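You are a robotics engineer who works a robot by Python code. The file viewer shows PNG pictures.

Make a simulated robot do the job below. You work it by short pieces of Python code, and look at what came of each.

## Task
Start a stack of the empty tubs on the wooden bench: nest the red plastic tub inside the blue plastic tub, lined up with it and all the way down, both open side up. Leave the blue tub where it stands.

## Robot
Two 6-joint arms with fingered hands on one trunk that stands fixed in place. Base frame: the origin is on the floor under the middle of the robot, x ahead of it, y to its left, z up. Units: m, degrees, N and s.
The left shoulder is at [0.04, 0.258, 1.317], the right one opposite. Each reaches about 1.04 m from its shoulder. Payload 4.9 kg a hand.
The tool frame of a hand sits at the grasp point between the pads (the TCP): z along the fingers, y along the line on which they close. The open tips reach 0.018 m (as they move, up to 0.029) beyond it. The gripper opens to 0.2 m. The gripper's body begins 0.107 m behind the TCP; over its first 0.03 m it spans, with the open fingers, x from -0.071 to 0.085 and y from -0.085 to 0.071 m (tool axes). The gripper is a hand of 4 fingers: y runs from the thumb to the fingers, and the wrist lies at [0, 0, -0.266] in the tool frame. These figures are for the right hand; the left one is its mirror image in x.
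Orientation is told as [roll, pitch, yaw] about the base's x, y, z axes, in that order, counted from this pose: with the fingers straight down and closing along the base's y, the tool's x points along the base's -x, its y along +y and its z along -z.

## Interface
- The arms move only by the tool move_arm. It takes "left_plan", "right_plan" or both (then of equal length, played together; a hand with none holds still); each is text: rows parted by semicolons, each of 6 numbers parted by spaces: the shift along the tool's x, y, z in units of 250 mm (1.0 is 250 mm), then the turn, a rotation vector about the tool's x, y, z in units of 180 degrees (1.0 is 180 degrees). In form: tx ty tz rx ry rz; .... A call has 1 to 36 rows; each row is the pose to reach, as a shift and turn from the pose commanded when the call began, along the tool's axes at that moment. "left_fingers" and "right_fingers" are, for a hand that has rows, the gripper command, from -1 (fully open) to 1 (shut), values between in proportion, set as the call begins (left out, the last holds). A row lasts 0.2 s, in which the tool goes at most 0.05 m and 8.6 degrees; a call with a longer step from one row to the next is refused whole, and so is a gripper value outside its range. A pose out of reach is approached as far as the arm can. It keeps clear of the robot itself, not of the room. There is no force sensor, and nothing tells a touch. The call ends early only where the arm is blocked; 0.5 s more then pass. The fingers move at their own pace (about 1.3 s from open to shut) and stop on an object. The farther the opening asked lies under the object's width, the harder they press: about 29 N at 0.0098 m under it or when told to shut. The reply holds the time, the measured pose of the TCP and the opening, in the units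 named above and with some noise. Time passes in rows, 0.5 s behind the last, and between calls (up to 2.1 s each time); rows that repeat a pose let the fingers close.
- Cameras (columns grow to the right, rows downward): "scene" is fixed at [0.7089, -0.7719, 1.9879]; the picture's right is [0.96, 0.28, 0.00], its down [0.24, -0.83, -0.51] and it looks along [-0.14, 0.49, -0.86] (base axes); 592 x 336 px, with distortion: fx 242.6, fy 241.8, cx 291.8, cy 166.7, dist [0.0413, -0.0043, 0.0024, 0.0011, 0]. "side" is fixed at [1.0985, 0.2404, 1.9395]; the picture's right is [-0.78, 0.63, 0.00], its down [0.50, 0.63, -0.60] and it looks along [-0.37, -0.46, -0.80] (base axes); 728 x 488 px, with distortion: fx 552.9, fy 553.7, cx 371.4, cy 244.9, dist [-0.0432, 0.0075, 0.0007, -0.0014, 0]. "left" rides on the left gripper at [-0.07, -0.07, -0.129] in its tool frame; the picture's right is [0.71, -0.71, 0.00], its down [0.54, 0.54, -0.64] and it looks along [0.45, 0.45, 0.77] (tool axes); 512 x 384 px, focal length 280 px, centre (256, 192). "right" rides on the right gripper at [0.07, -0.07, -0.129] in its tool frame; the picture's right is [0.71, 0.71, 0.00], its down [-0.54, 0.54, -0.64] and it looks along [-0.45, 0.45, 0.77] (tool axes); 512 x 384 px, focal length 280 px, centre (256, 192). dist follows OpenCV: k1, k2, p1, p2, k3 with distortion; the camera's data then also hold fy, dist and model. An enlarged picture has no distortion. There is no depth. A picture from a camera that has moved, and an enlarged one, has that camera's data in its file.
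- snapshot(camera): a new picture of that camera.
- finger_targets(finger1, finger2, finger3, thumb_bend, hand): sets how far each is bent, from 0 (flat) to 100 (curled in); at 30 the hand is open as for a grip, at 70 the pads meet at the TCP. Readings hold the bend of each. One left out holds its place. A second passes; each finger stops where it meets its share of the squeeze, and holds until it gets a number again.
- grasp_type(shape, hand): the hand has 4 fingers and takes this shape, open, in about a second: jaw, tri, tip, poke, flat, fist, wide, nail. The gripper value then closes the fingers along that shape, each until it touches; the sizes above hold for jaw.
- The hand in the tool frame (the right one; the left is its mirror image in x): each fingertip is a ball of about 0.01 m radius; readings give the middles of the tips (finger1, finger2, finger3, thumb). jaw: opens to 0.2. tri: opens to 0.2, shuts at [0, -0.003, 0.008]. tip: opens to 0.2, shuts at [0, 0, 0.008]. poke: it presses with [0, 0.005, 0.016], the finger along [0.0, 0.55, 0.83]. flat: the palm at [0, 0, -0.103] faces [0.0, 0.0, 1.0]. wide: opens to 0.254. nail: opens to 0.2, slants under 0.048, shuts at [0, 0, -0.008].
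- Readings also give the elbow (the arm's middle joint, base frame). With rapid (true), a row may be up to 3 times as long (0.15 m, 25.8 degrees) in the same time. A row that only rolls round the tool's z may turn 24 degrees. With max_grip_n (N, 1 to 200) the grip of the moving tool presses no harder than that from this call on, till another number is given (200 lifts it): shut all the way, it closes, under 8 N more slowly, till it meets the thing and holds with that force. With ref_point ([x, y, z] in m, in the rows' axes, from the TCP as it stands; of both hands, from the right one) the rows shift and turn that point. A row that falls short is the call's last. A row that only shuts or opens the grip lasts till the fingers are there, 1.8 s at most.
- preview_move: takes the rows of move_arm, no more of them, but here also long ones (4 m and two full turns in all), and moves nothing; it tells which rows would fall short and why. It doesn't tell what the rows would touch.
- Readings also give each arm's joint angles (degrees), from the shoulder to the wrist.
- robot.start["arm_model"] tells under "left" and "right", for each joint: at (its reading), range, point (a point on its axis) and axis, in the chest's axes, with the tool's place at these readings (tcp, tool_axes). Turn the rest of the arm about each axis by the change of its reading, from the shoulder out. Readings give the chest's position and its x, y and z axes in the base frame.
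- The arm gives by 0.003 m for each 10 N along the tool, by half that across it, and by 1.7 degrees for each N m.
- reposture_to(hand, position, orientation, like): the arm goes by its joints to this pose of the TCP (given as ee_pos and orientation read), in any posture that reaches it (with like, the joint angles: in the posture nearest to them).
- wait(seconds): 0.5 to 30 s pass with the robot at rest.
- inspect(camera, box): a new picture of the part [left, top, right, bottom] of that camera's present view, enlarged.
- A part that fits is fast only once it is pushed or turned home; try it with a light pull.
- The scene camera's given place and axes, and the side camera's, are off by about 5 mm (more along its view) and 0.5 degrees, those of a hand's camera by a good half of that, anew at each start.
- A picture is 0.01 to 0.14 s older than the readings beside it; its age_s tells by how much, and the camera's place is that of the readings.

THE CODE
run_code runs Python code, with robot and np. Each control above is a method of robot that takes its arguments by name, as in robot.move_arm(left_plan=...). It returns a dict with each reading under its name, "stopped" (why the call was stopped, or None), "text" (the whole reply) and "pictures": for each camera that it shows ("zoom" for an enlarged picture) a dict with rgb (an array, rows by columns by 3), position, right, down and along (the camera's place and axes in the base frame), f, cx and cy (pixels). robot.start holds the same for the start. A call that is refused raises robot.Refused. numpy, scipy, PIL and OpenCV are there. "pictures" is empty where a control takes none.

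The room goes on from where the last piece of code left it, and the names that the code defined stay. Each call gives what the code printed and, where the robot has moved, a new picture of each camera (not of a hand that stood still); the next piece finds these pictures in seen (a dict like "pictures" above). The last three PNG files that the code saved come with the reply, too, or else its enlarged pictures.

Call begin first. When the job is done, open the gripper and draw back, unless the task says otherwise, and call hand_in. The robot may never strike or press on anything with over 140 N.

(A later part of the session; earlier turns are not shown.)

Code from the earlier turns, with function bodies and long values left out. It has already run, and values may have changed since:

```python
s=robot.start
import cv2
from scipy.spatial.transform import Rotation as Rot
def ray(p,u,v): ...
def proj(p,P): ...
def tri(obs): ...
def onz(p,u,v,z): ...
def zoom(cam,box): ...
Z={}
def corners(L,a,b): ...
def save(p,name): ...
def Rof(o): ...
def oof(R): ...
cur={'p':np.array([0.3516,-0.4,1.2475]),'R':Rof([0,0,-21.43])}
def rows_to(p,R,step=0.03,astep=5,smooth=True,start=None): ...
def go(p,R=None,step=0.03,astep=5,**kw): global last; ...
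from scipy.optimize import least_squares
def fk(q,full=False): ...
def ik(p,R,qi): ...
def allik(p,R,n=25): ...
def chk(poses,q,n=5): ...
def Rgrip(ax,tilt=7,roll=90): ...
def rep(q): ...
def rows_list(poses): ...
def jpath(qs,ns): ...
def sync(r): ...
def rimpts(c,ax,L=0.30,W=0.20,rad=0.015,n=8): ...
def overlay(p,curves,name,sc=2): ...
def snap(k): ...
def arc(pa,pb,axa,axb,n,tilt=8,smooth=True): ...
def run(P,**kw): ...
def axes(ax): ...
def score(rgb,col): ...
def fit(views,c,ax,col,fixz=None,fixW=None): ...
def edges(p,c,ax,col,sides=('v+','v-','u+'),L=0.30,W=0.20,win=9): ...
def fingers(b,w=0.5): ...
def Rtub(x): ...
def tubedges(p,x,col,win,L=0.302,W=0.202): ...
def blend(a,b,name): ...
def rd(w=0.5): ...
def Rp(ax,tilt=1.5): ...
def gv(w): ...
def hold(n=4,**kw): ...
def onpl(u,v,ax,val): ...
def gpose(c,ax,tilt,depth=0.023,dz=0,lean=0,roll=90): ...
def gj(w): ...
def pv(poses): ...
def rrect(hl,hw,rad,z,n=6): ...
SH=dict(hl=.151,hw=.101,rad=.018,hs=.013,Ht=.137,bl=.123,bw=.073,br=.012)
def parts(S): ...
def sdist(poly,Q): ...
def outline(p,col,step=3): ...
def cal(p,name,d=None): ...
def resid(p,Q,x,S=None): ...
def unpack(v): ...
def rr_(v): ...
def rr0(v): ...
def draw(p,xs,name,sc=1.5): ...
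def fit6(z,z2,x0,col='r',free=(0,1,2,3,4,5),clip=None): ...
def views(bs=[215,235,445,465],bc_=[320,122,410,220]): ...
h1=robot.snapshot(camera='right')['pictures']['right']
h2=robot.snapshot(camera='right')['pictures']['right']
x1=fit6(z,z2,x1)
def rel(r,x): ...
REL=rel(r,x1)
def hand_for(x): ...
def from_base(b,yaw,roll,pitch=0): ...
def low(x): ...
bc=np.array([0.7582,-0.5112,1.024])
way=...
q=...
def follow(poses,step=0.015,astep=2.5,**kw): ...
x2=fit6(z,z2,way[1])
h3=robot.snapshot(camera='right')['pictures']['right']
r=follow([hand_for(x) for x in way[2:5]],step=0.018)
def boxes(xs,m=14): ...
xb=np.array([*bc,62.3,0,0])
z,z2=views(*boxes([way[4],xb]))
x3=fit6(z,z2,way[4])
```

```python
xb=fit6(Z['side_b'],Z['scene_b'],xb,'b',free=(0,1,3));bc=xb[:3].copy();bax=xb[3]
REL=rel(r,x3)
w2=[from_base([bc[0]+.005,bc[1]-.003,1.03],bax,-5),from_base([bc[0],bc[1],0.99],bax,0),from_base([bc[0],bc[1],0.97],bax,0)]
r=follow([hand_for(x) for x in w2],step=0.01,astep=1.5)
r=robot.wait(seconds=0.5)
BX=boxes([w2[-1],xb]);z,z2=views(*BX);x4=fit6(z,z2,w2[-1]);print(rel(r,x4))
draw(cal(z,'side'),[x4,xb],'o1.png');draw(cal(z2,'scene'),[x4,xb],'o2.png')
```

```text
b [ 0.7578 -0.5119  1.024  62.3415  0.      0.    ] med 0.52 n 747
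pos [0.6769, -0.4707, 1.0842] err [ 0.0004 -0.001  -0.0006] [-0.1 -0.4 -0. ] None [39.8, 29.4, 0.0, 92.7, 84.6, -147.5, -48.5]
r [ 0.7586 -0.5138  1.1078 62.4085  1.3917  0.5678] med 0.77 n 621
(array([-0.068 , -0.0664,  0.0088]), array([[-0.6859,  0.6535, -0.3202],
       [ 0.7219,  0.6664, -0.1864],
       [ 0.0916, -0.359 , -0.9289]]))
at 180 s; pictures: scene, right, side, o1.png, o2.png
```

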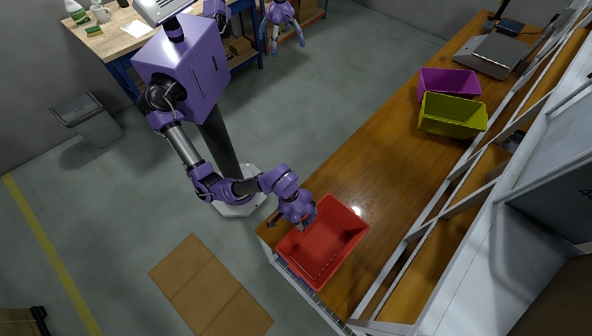

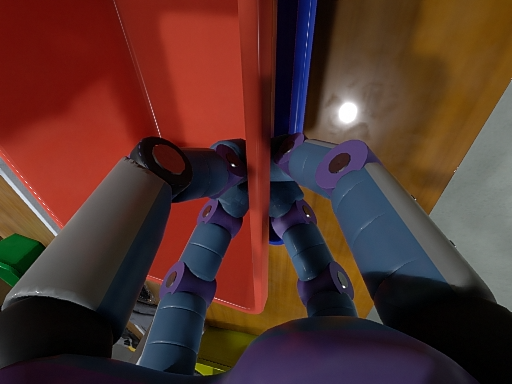

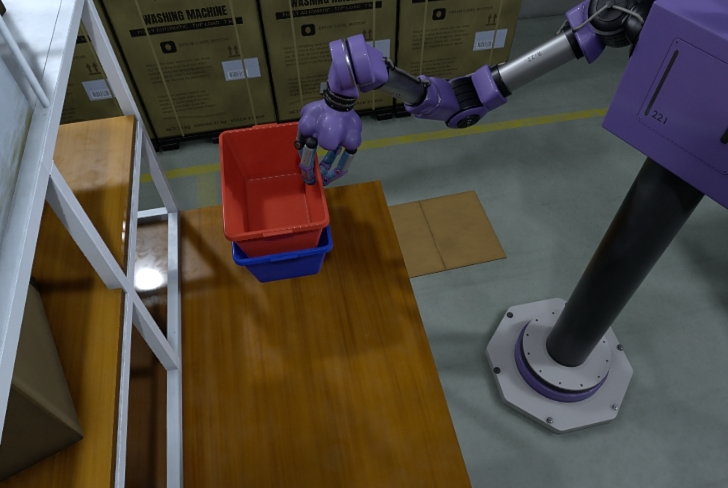

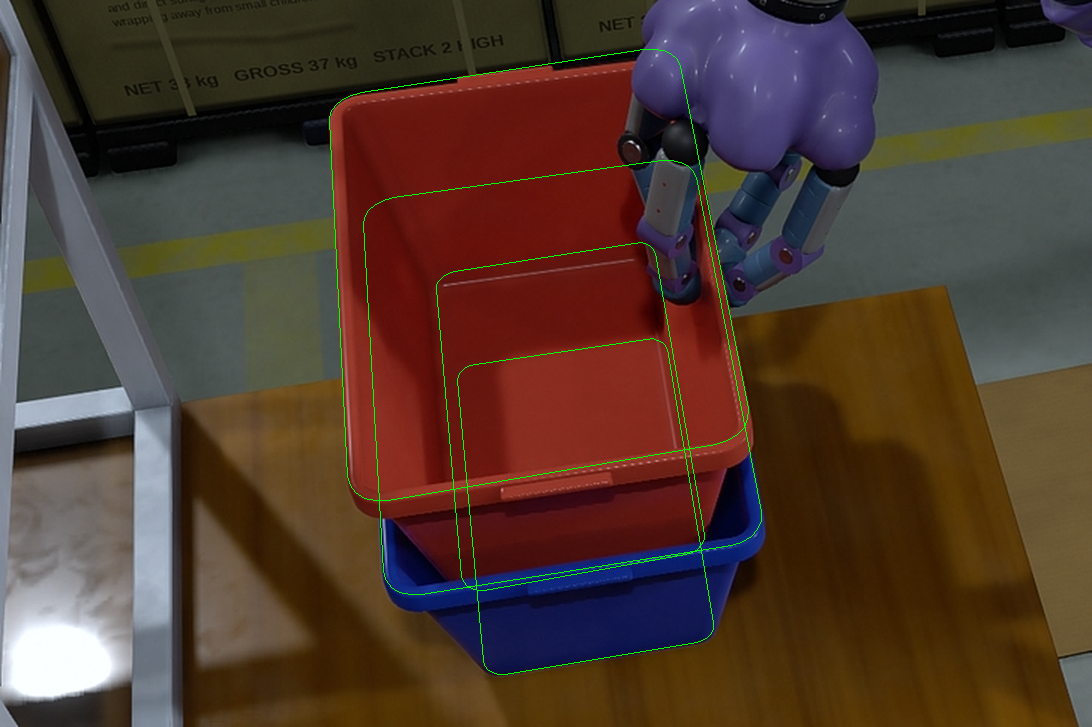

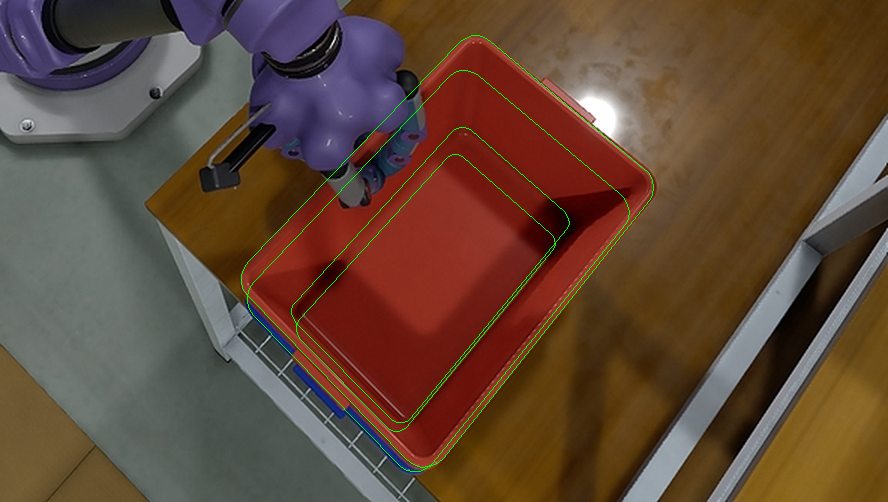

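```python
def fit6(z,z2,x0,col='r',free=(0,1,2,3,4,5),gate=5):
    x=np.array(x0,float);free=list(free);sc=np.array([.001,.001,.001,.4,.4,.4]);V0=[(cal(z,'side'),outline(z,col,2)),(cal(z2,'scene'),outline(z2,col,2))]
    for fs,g in ((1.5,gate),(0.7,3),(0.5,2)):
        V=[]
        for p,Q in V0:
            k=np.abs(resid(p,Q,x))<g
            for sg in (1,-1):
                Hh=np.array([[sg*a,b,c] for a in (.149,.165) for b in (-.037,.037) for c in (0,-.018)])@Rtub(x).T+x[:3]
                k&=sdist(proj(p,Hh),Q)>3
            V.append((p,Q[k]))
        def f(y):
            xx=x.copy();xx[free]+=y*sc[free];return np.concatenate([resid(p,Q,xx) for p,Q in V])
        r_=least_squares(f,np.zeros(len(free)),loss='cauchy',f_scale=fs,max_nfev=30);x[free]+=r_.x*sc[free]
    print(col,x,'med',np.median(np.abs(r_.fun)).round(2),'n',[len(Q) for _,Q in V]);return x
xb2=fit6(Z['side_b'],Z['scene_b'],xb,'b')
x4=fit6(z,z2,w2[-1]);print(rel(r,x4))
h4=robot.snapshot(camera='right')['pictures']['right'];blend(h3,h4,'o3.png')
draw(cal(z,'side'),[x4],'o1.png');draw(cal(z2,'scene'),[x4],'o2.png')
```

```text
b [ 0.757  -0.5134  1.022  62.3406 -0.3345 -0.1918] med 0.28 n [605, 330]
r [ 0.7584 -0.5132  1.1063 62.315  -0.3684  0.3263] med 0.56 n [308, 319]
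(array([-0.0675, -0.0655,  0.0101]), array([[-0.6884,  0.6617, -0.2971],
       [ 0.7199,  0.6732, -0.1688],
       [ 0.0882, -0.3301, -0.9398]]))
at 180 s; pictures: o3.png, o1.png, o2.png
```

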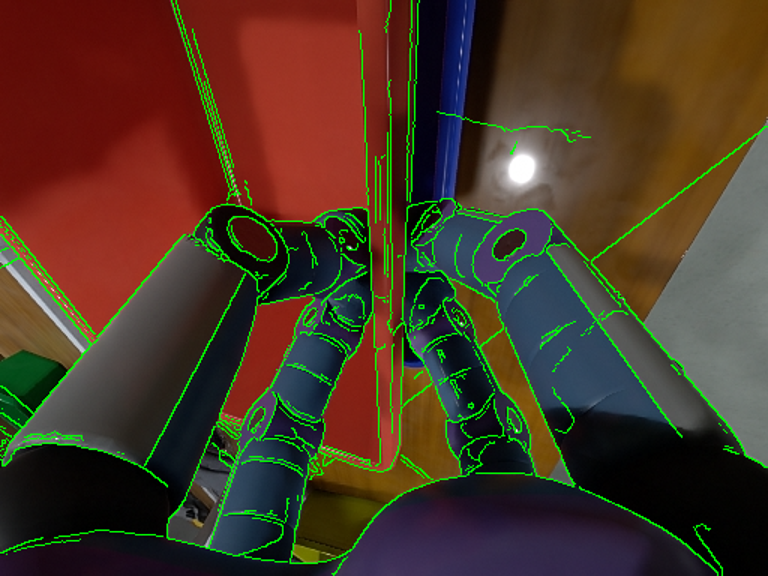

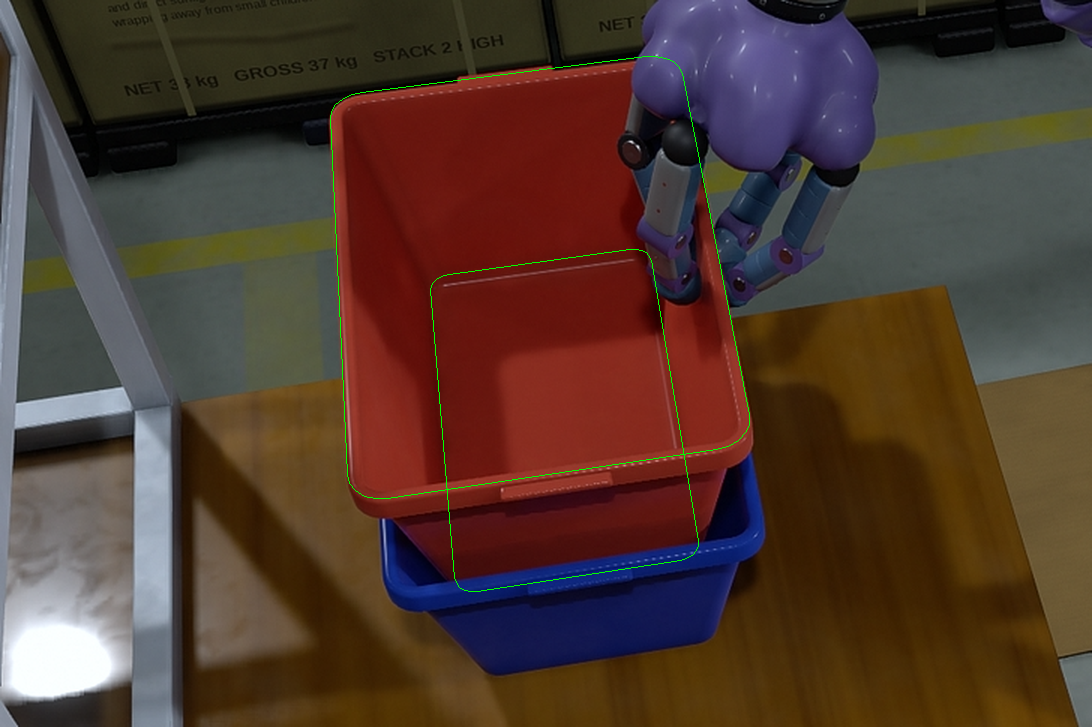

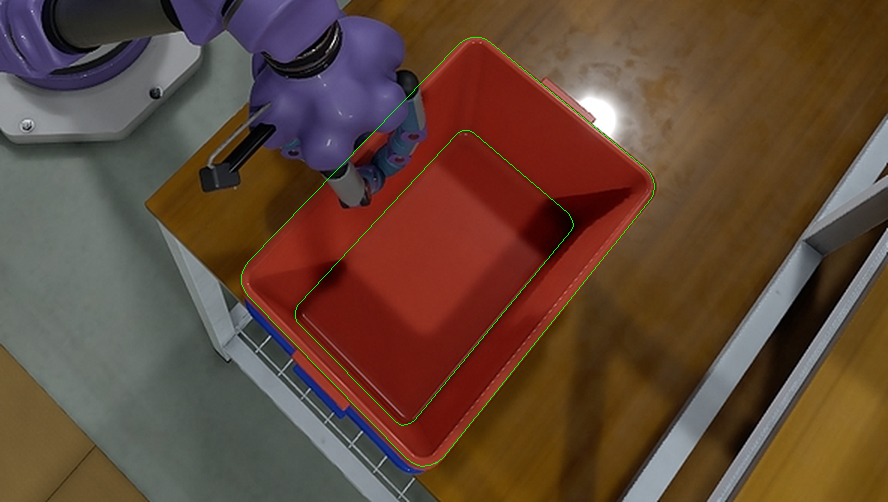

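```python
def tipsw(r): return np.array(r['right_fingertips'])@Rof(r['right_orientation']).T+r['right_ee_pos']
print(tipsw(r))
dz=tipsw(r)[:2,2].min()-0.0105-1.024-0.003;print('dz',dz)
r=go(cur['p']+[-0.001,0.0005,-dz],None,0.005);r=robot.wait(seconds=0.5);print(tipsw(r))
z,z2=views(*BX);x5=fit6(z,z2,x4+[-0.001,0.0005,-dz,0,0,0])
h5=robot.snapshot(camera='right')['pictures']['right'];blend(h4,h5,'o3.png')
draw(cal(z,'side'),[xb],'o1.png');save(zoom('scene',[283,215,323,250]),'o2.png')
```

```text
[[ 0.669  -0.4732  1.0737]
 [ 0.6744 -0.4615  1.0747]
 [ 0.6883 -0.4682  1.081 ]
 [ 0.682  -0.4808  1.0804]]
dz 0.03624414375495599
pos [0.674, -0.4689, 1.0478] ori [-10.7, -17.3, 18.6] err [-0.0015  0.0003 -0.0008] [-0.1 -0.4 -0. ] stopped None j [35.6, 29.6, 0.0, 93.2, 78.8, -139.7, -54.0]
[[ 0.6663 -0.4715  1.0376]
 [ 0.6717 -0.4598  1.0386]
 [ 0.6856 -0.4665  1.0449]
 [ 0.6793 -0.4791  1.0443]]
r [ 0.7567 -0.5123  1.0687 62.4512  0.057  -0.0809] med 0.47 n [264, 299]
at 183 s; pictures: scene, right, side, o3.png, o1.png, o2.png
```

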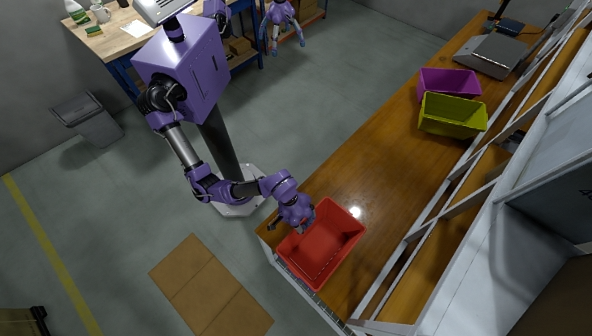

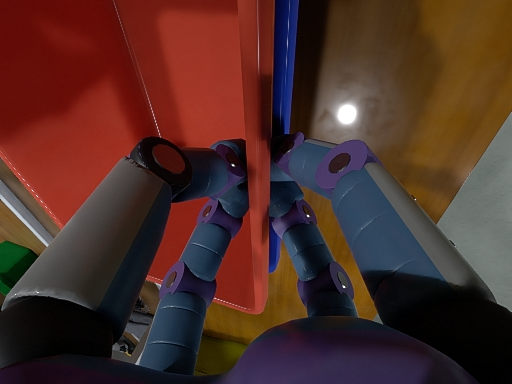

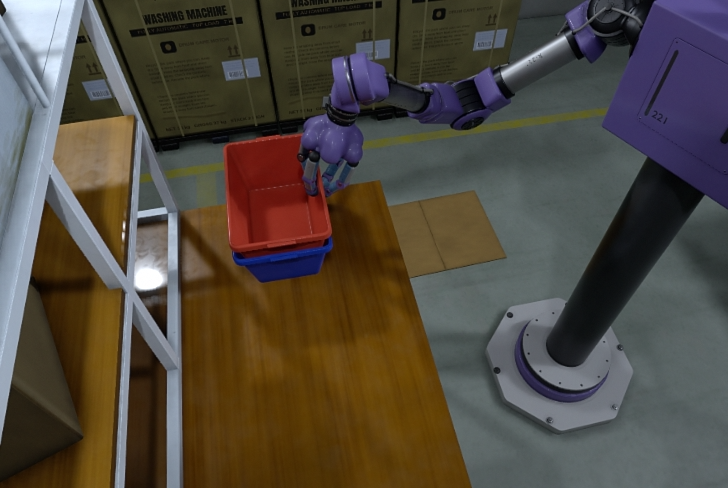

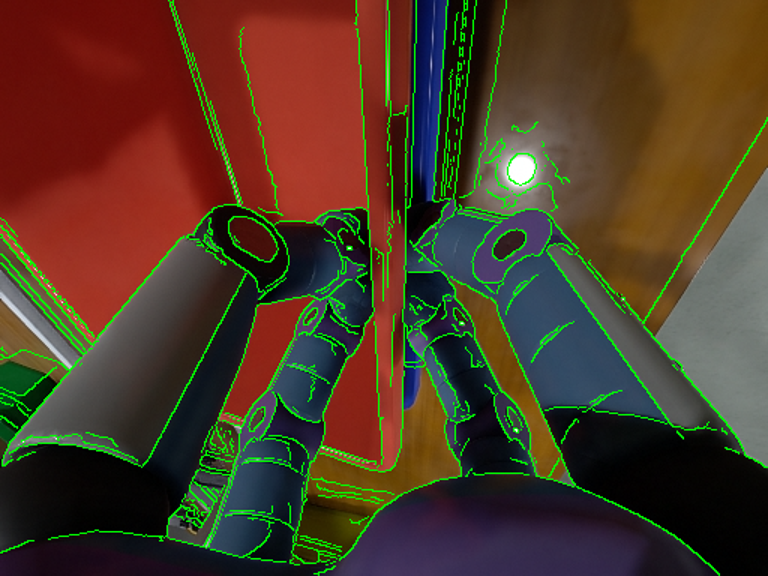

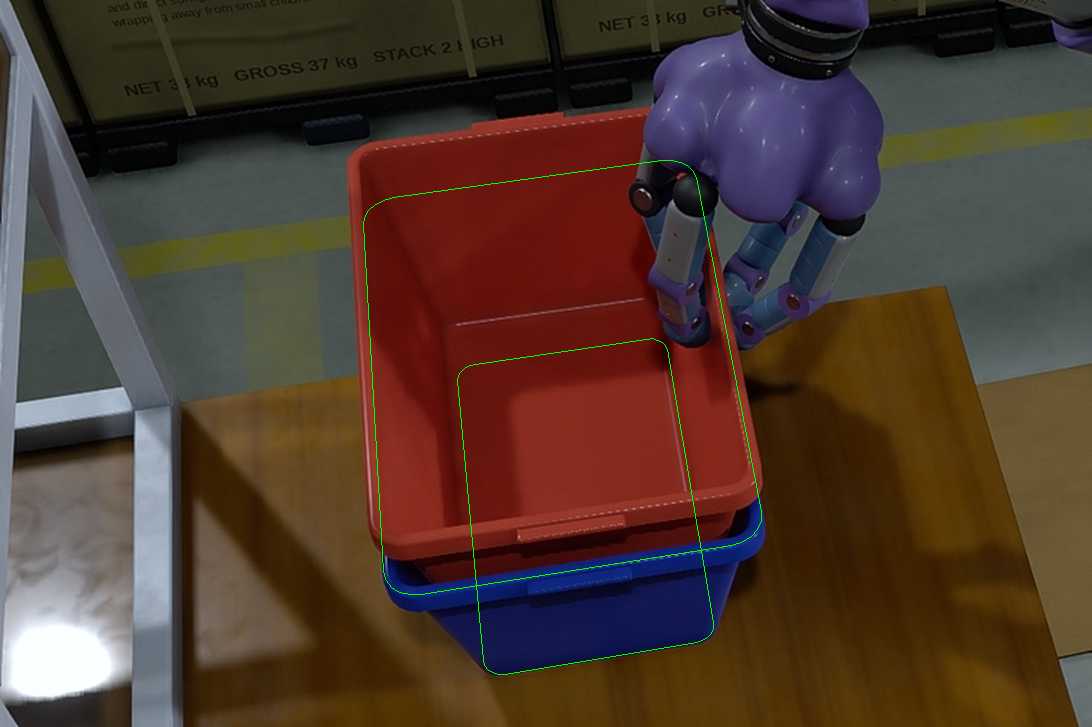

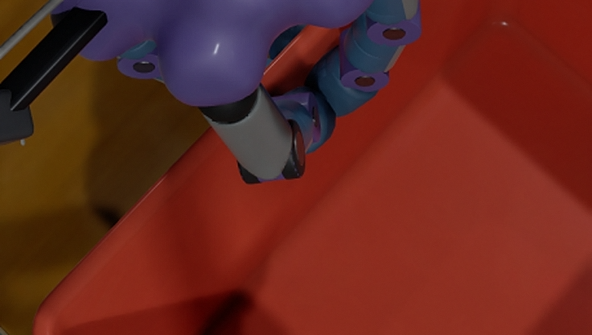

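```python
x=x5.copy()
for F in (14,8,4,2):
    r=hold(5,right_fingers=1.0,max_grip_n=F)
    z,z2=views(*BX);x=fit6(z,z2,x,gate=12)
draw(cal(z,'side'),[x,xb],'o1.png')
```

```text
w 0.0064 [[0.0119, 0.0009, 0.008], [0.0022, 0.011, 0.0072], [-0.0088, -0.0004, 0.0071], [-0.0005, -0.0127, 0.0074]] [0.6741, -0.469, 1.048] [-10.7, -17.2, 18.4]
r [ 0.7578 -0.5136  1.0631 62.6096  2.7793 -0.9228] med 0.44 n [274, 302]
w 0.0072 [[0.0119, 0.0009, 0.008], [0.0016, 0.0118, 0.0068], [-0.0103, -0.0009, 0.0076], [-0.0005, -0.0127, 0.0074]] [0.6744, -0.4697, 1.0468] [-10.6, -17.2, 18.4]
r [ 0.7594 -0.5133  1.0594 62.8931  4.8089 -0.6322] med 0.35 n [277, 292]
w 0.0066 [[0.0118, 0.0003, 0.0082], [0.0008, 0.0119, 0.0081], [-0.0103, -0.0009, 0.0076], [0.0001, -0.0125, 0.0077]] [0.6743, -0.4698, 1.0469] [-10.6, -17.3, 18.5]
r [ 0.7597 -0.5132  1.0589 62.7656  4.8259 -0.3764] med 0.37 n [277, 296]
w 0.0066 [[0.0132, 0.0011, 0.0078], [0.0025, 0.014, 0.0085], [-0.0117, -0.0009, 0.0092], [-0.0002, -0.0142, 0.0071]] [0.6741, -0.4698, 1.0472] [-10.6, -17.3, 18.5]
r [ 0.7597 -0.513   1.0586 62.7707  4.7194 -0.3057] med 0.37 n [278, 294]
at 189 s; pictures: scene, side, o1.png
```

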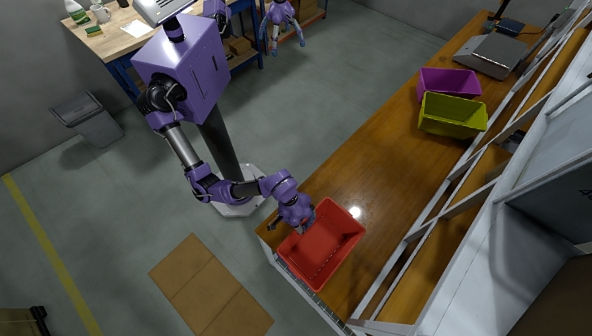

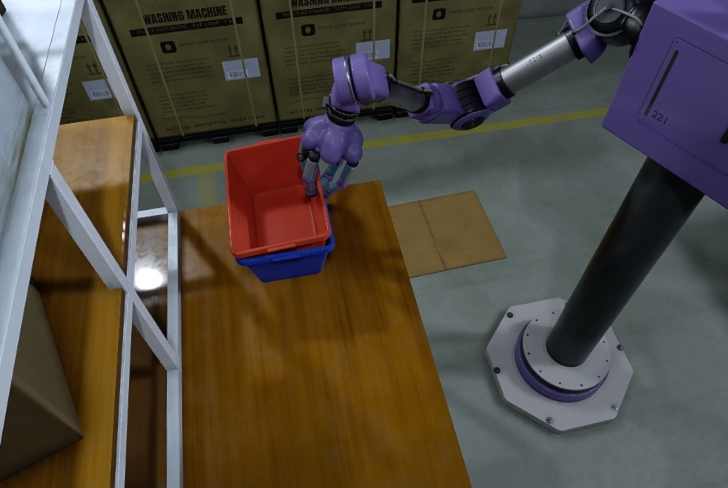

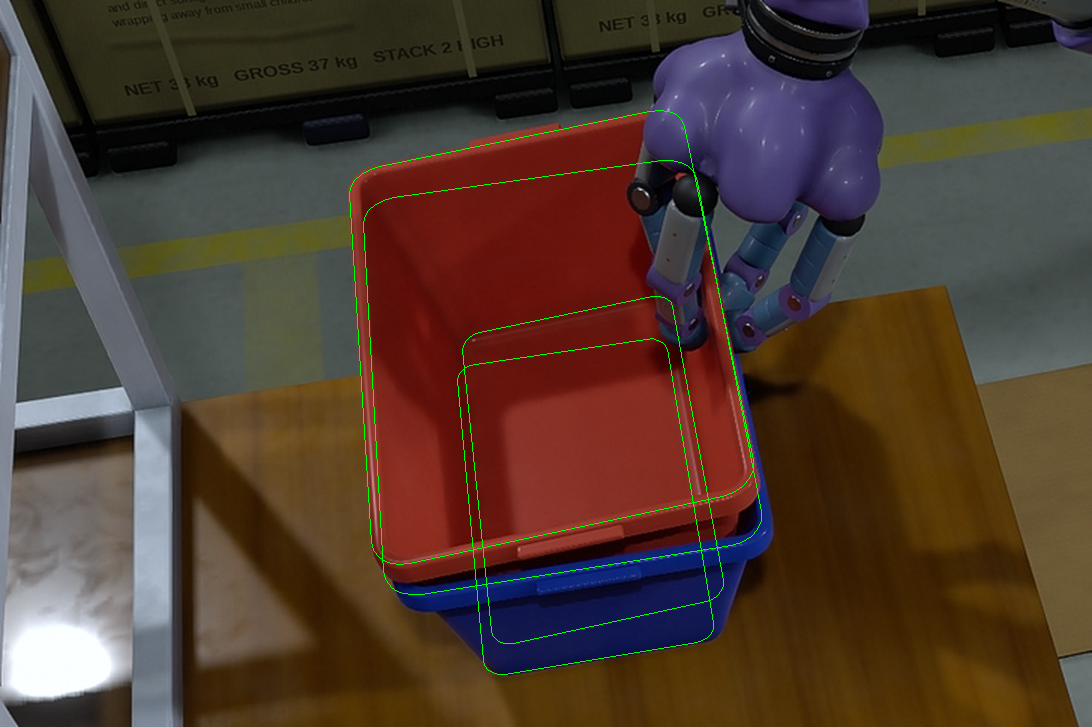

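```python
def outline_b(p):
    Q=outline(p,'b',2);f=cv2.GaussianBlur(p['rgb'].astype(np.float32),(0,0),0.7);R_,G,B_=f[...,0],f[...,1],f[...,2]
    red=(((R_+B_-2*G)/(f.sum(2)+15)>0.17)&(R_>1.5*B_)).astype(np.uint8);red=cv2.dilate(cv2.morphologyEx(red,cv2.MORPH_OPEN,np.ones((3,3))),np.ones((11,11)))>0;qi=Q.astype(int)
    return Q[~red[qi[:,1],qi[:,0]]]
def fitb(z,x0=None):
    p=cal(z,'side');Q=outline_b(z);x=(xb if x0 is None else x0).copy();Q=Q[Q[:,1]>proj(p,x[:3]+axes(x[3])[0]*0.1)[0,1]]
    for fs in (3,1,0.5):
        r_=least_squares(lambda y:np.r_[resid(p,Q,x+[y[0]/1000,y[1]/1000,0,y[2]*.4,0,0])],np.zeros(3),loss='cauchy',f_scale=fs);x=x+[r_.x[0]/1000,r_.x[1]/1000,0,r_.x[2]*.4,0,0]
    u,v=axes(bax);d=x[:3]-xb[:3];print('blue',x,'along %.1f mm, toward robot %.1f mm'%(d@u*1000,d@v*1000),'med',np.median(np.abs(r_.fun)).round(2));return x
fitb(Z['side_b']);xbn=fitb(z)
blend(Z['side_b'],zoom('side',[205,138,360,292]),'o1.png')
```

```text
blue [ 0.7569 -0.5119  1.024  61.9953  0.      0.    ] along -0.4 mm, toward robot 0.8 mm med 0.38
blue [ 0.754  -0.5104  1.024  62.4088  0.      0.    ] along -0.4 mm, toward robot 4.1 mm med 0.31
at 189 s; pictures: o1.png
```

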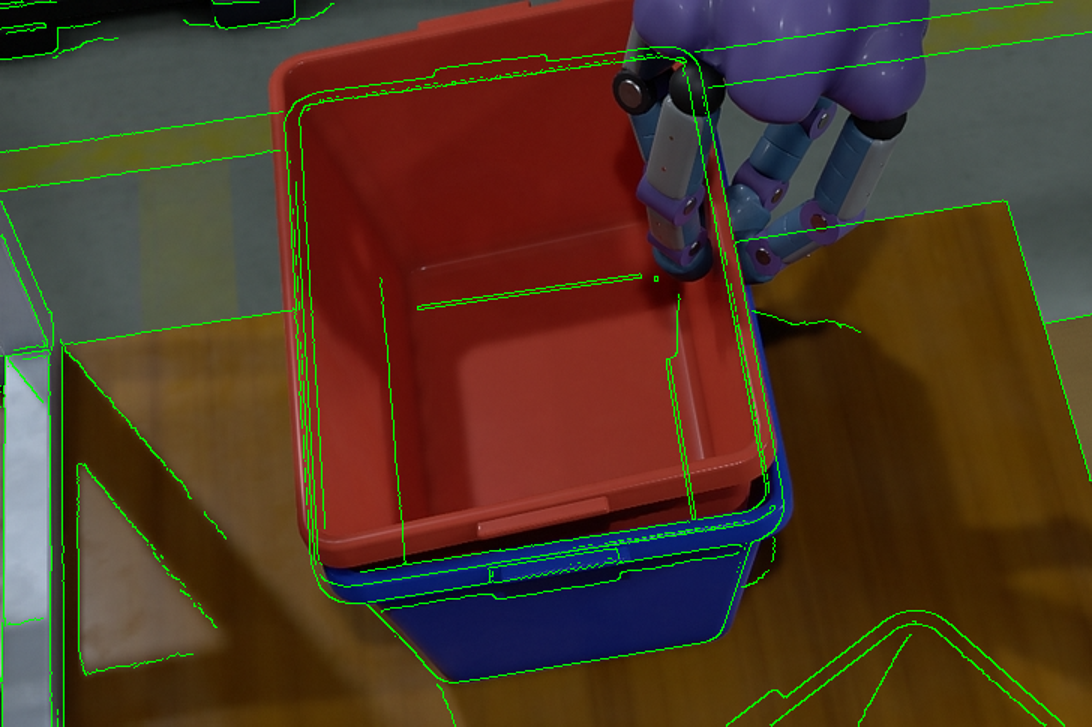

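```python
for w_,up in ((0.014,0.002),(0.022,0.001),(0.030,0.001),(0.040,0.001)):
    r=robot.move_arm(right_plan=rows_list([(cur['p']+[0,0,up],cur['R'])]*3),right_fingers=gj(w_));cur['p']=cur['p']+[0,0,up]
    print(w_,r['right_gripper_width'],tipsw(r)[:2,2])
    z,z2=views(*BX);x=fit6(z,z2,x,gate=14);fitb(z)
blend(Z['side_b'],zoom('side',[205,138,360,292]),'o1.png')
```

```text
0.014 0.0126 [1.0378 1.0394]
r [ 0.7594 -0.5126  1.0558 62.7421  4.0177 -0.3664] med 0.38 n [278, 293]
blue [ 0.7544 -0.5105  1.024  62.4018  0.      0.    ] along -0.4 mm, toward robot 3.6 mm med 0.34
0.022 0.0215 [1.0365 1.0389]
r [ 0.7611 -0.5114  1.0543 62.054   3.703  -0.3381] med 0.38 n [275, 293]
blue [ 0.7561 -0.5099  1.024  61.6533  0.      0.    ] along 1.0 mm, toward robot 2.3 mm med 0.31
0.03 0.0302 [1.0361 1.0401]
r [ 0.7642 -0.5135  1.0382 62.5215 -0.0033 -0.5298] med 0.46 n [276, 288]
blue [ 0.7632 -0.5137  1.024  62.004   0.      0.    ] along 0.9 mm, toward robot -5.7 mm med 0.34
0.04 0.039 [1.0344 1.038 ]
r [ 0.7641 -0.5135  1.0384 62.5259  0.0437 -0.5385] med 0.46 n [293, 289]
blue [ 0.7631 -0.5137  1.024  61.992   0.      0.    ] along 0.9 mm, toward robot -5.5 mm med 0.38
at 194 s; pictures: scene, right, side, o1.png
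```

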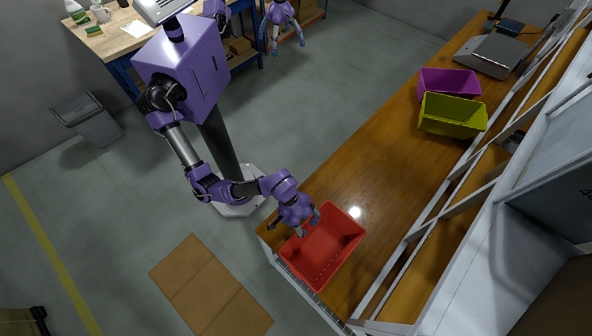

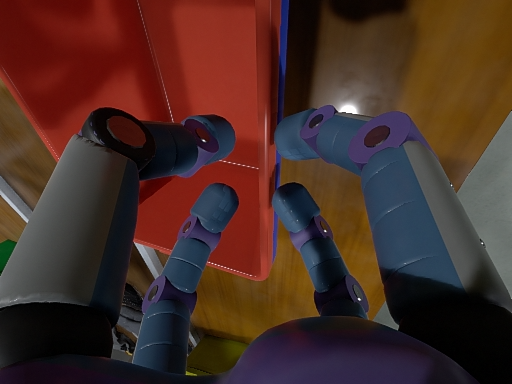

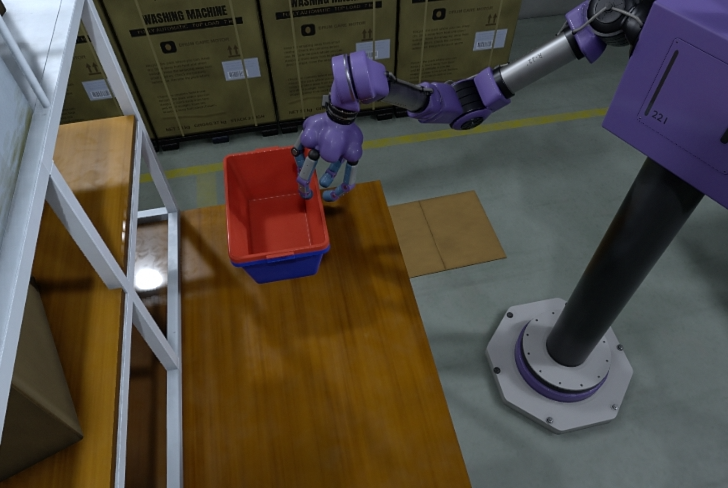

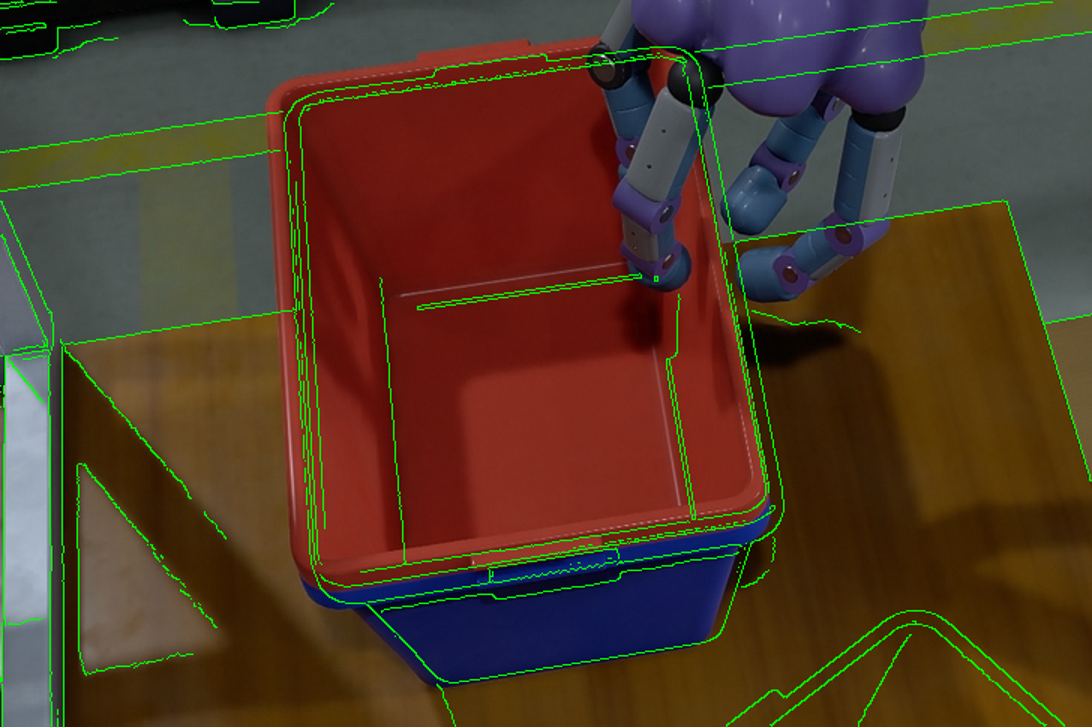

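```python
r=hold(4,right_fingers=gj(0.075),max_grip_n=200)
r=go(cur['p']+[0,0,0.07],None,0.012)
u,v=axes(bax)
p,R=gpose(bc,bax,45,dz=0.12,lean=4);p=p+v*0.07
print(pv([(p,R)]))
r=go(p,R,0.015,3,right_fingers=-1)
robot.wait(seconds=1.5)
z,z2=views(*boxes([x,xb]));xf=fit6(z,z2,x);fitb(z)
save(zoom('side',[222,215,345,292]),'o1.png');save(z2,'o2.png')
```

```text
w 0.0741 [[0.0465, 0.0001, 0.0083], [0.0004, 0.0474, 0.0084], [-0.0475, -0.0003, 0.008], [0.0002, -0.0472, 0.0081]] [0.6758, -0.4696, 1.0516] [-10.8, -17.4, 18.6]
pos [0.6746, -0.4698, 1.1222] ori [-10.7, -17.4, 18.6] err [-0.0009 -0.0006 -0.0014] [-0.  -0.5 -0. ] stopped None j [43.8, 29.4, 0.0, 92.7, 93.1, -157.6, -40.3]
every row is in reach
pos [0.6086, -0.4343, 1.1261] ori [-33.0, -33.4, 25.9] err [-0.0004  0.0001 -0.0005] [-0.3 -0.3 -0. ] stopped None j [18.5, 37.4, 0.0, 126.2, 62.5, -126.1, -48.9]
r [ 0.764  -0.5135  1.0383 62.54   -0.1551 -0.5966] med 0.38 n [430, 350]
blue [ 0.7633 -0.5136  1.024  62.0097  0.      0.    ] along 1.1 mm, toward robot -5.7 mm med 0.36
at 202 s; pictures: scene, right, side, o1.png, o2.png
```

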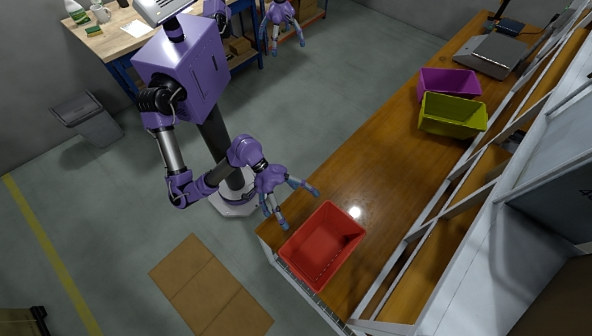

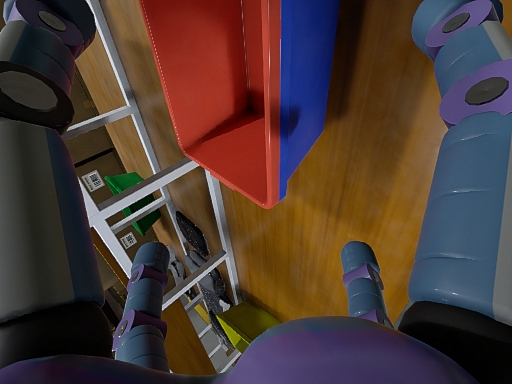

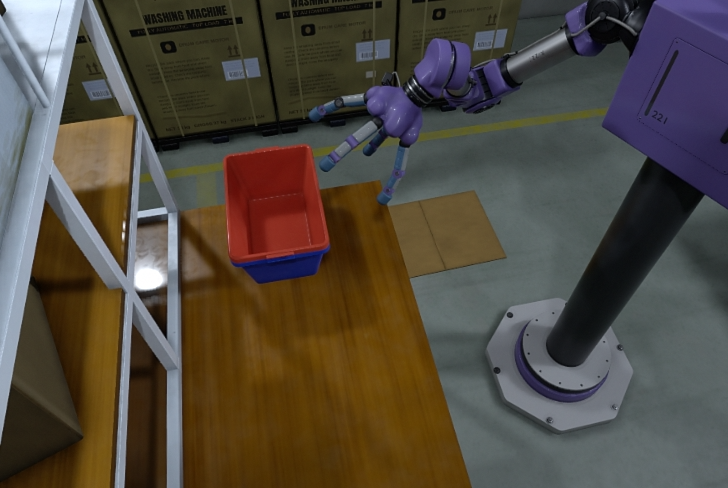

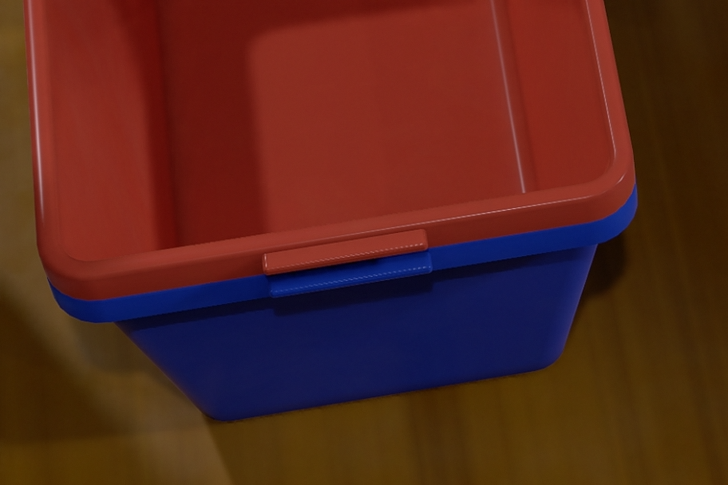

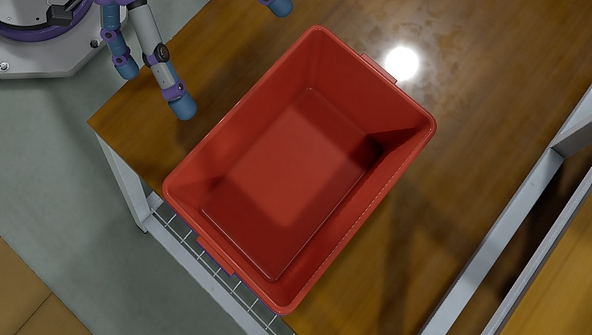

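```python
p,R=gpose(bc,bax,38,dz=0.16,lean=2,roll=45);p=p+v*0.10-u*0.02
t=pv([(p,R)]);print(t,ik(p,R,r['right_joint angles']))
if t.startswith('every'):
    r=go(p,R,0.015,4);snap('f1');pf=H['f1']
    uv=proj(pf,rrect(.151,.101,.018,0)@Rtub(xf).T+xf[:3]);print(uv.min(0),uv.max(0))
    print(tipsw(r))
    overlay(pf,[],'o1.png')
```

```text
every row is in reach (array([  26.4804,   43.0098,    0.    ,  126.5882,   92.4136, -150.5552,
         15.7182]), np.float64(2.099129391314495e-14))
pos [0.5733, -0.4379, 1.167] ori [2.8, -38.0, -29.4] err [-0.0006  0.0005 -0.0003] [ 0.2 -0.1 -0. ] stopped None j [26.2, 43.3, 0.0, 126.7, 92.1, -150.0, 15.7]
[109.1147 -22.2838] [342.2596 181.6638]
[[ 0.5031 -0.398   1.0935]
 [ 0.6285 -0.343   1.165 ]
 [ 0.6535 -0.4823  1.2285]
 [ 0.5276 -0.5377  1.1574]]
at 206 s; pictures: scene, right, side, o1.png
```

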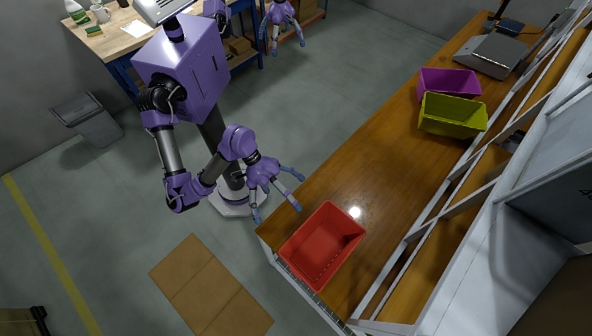

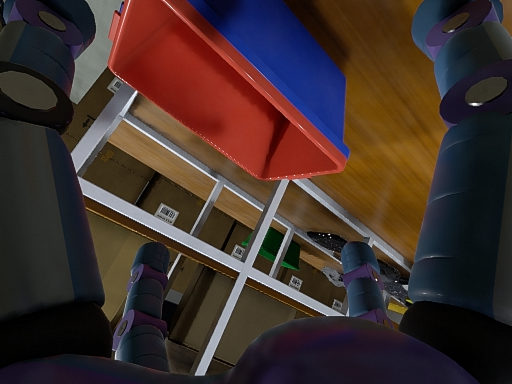

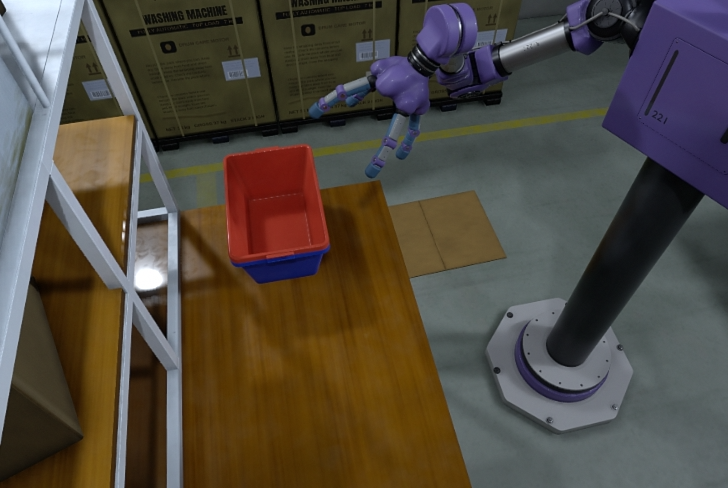

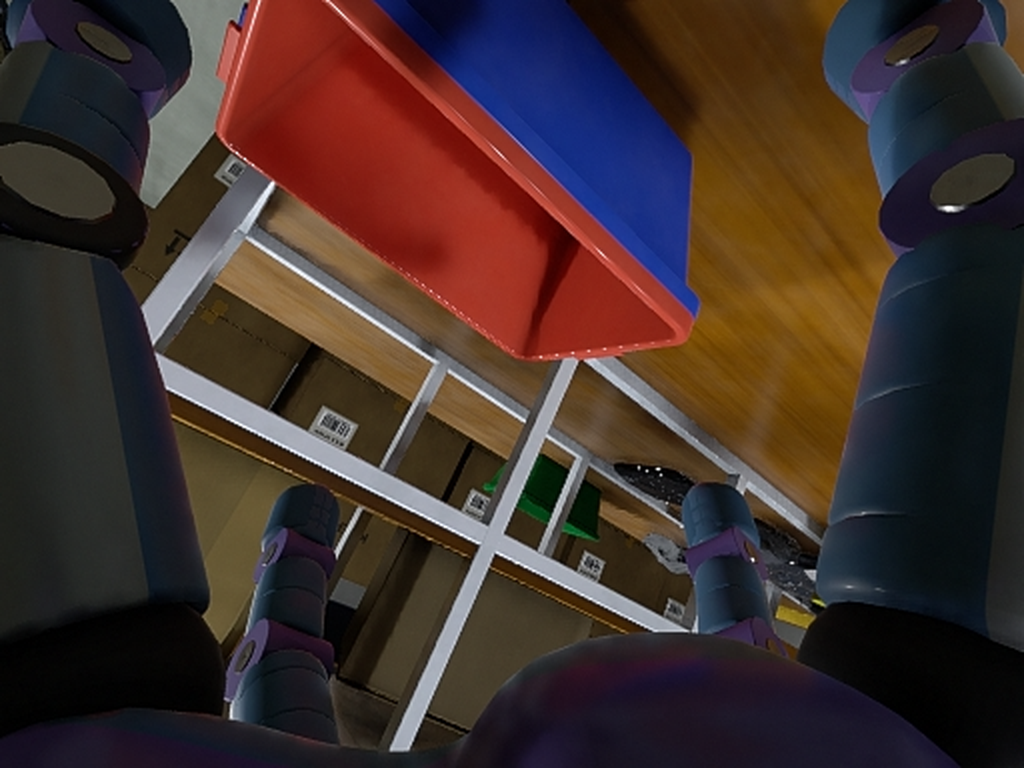

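Request:
hand_in()

```text
Handed in.
```

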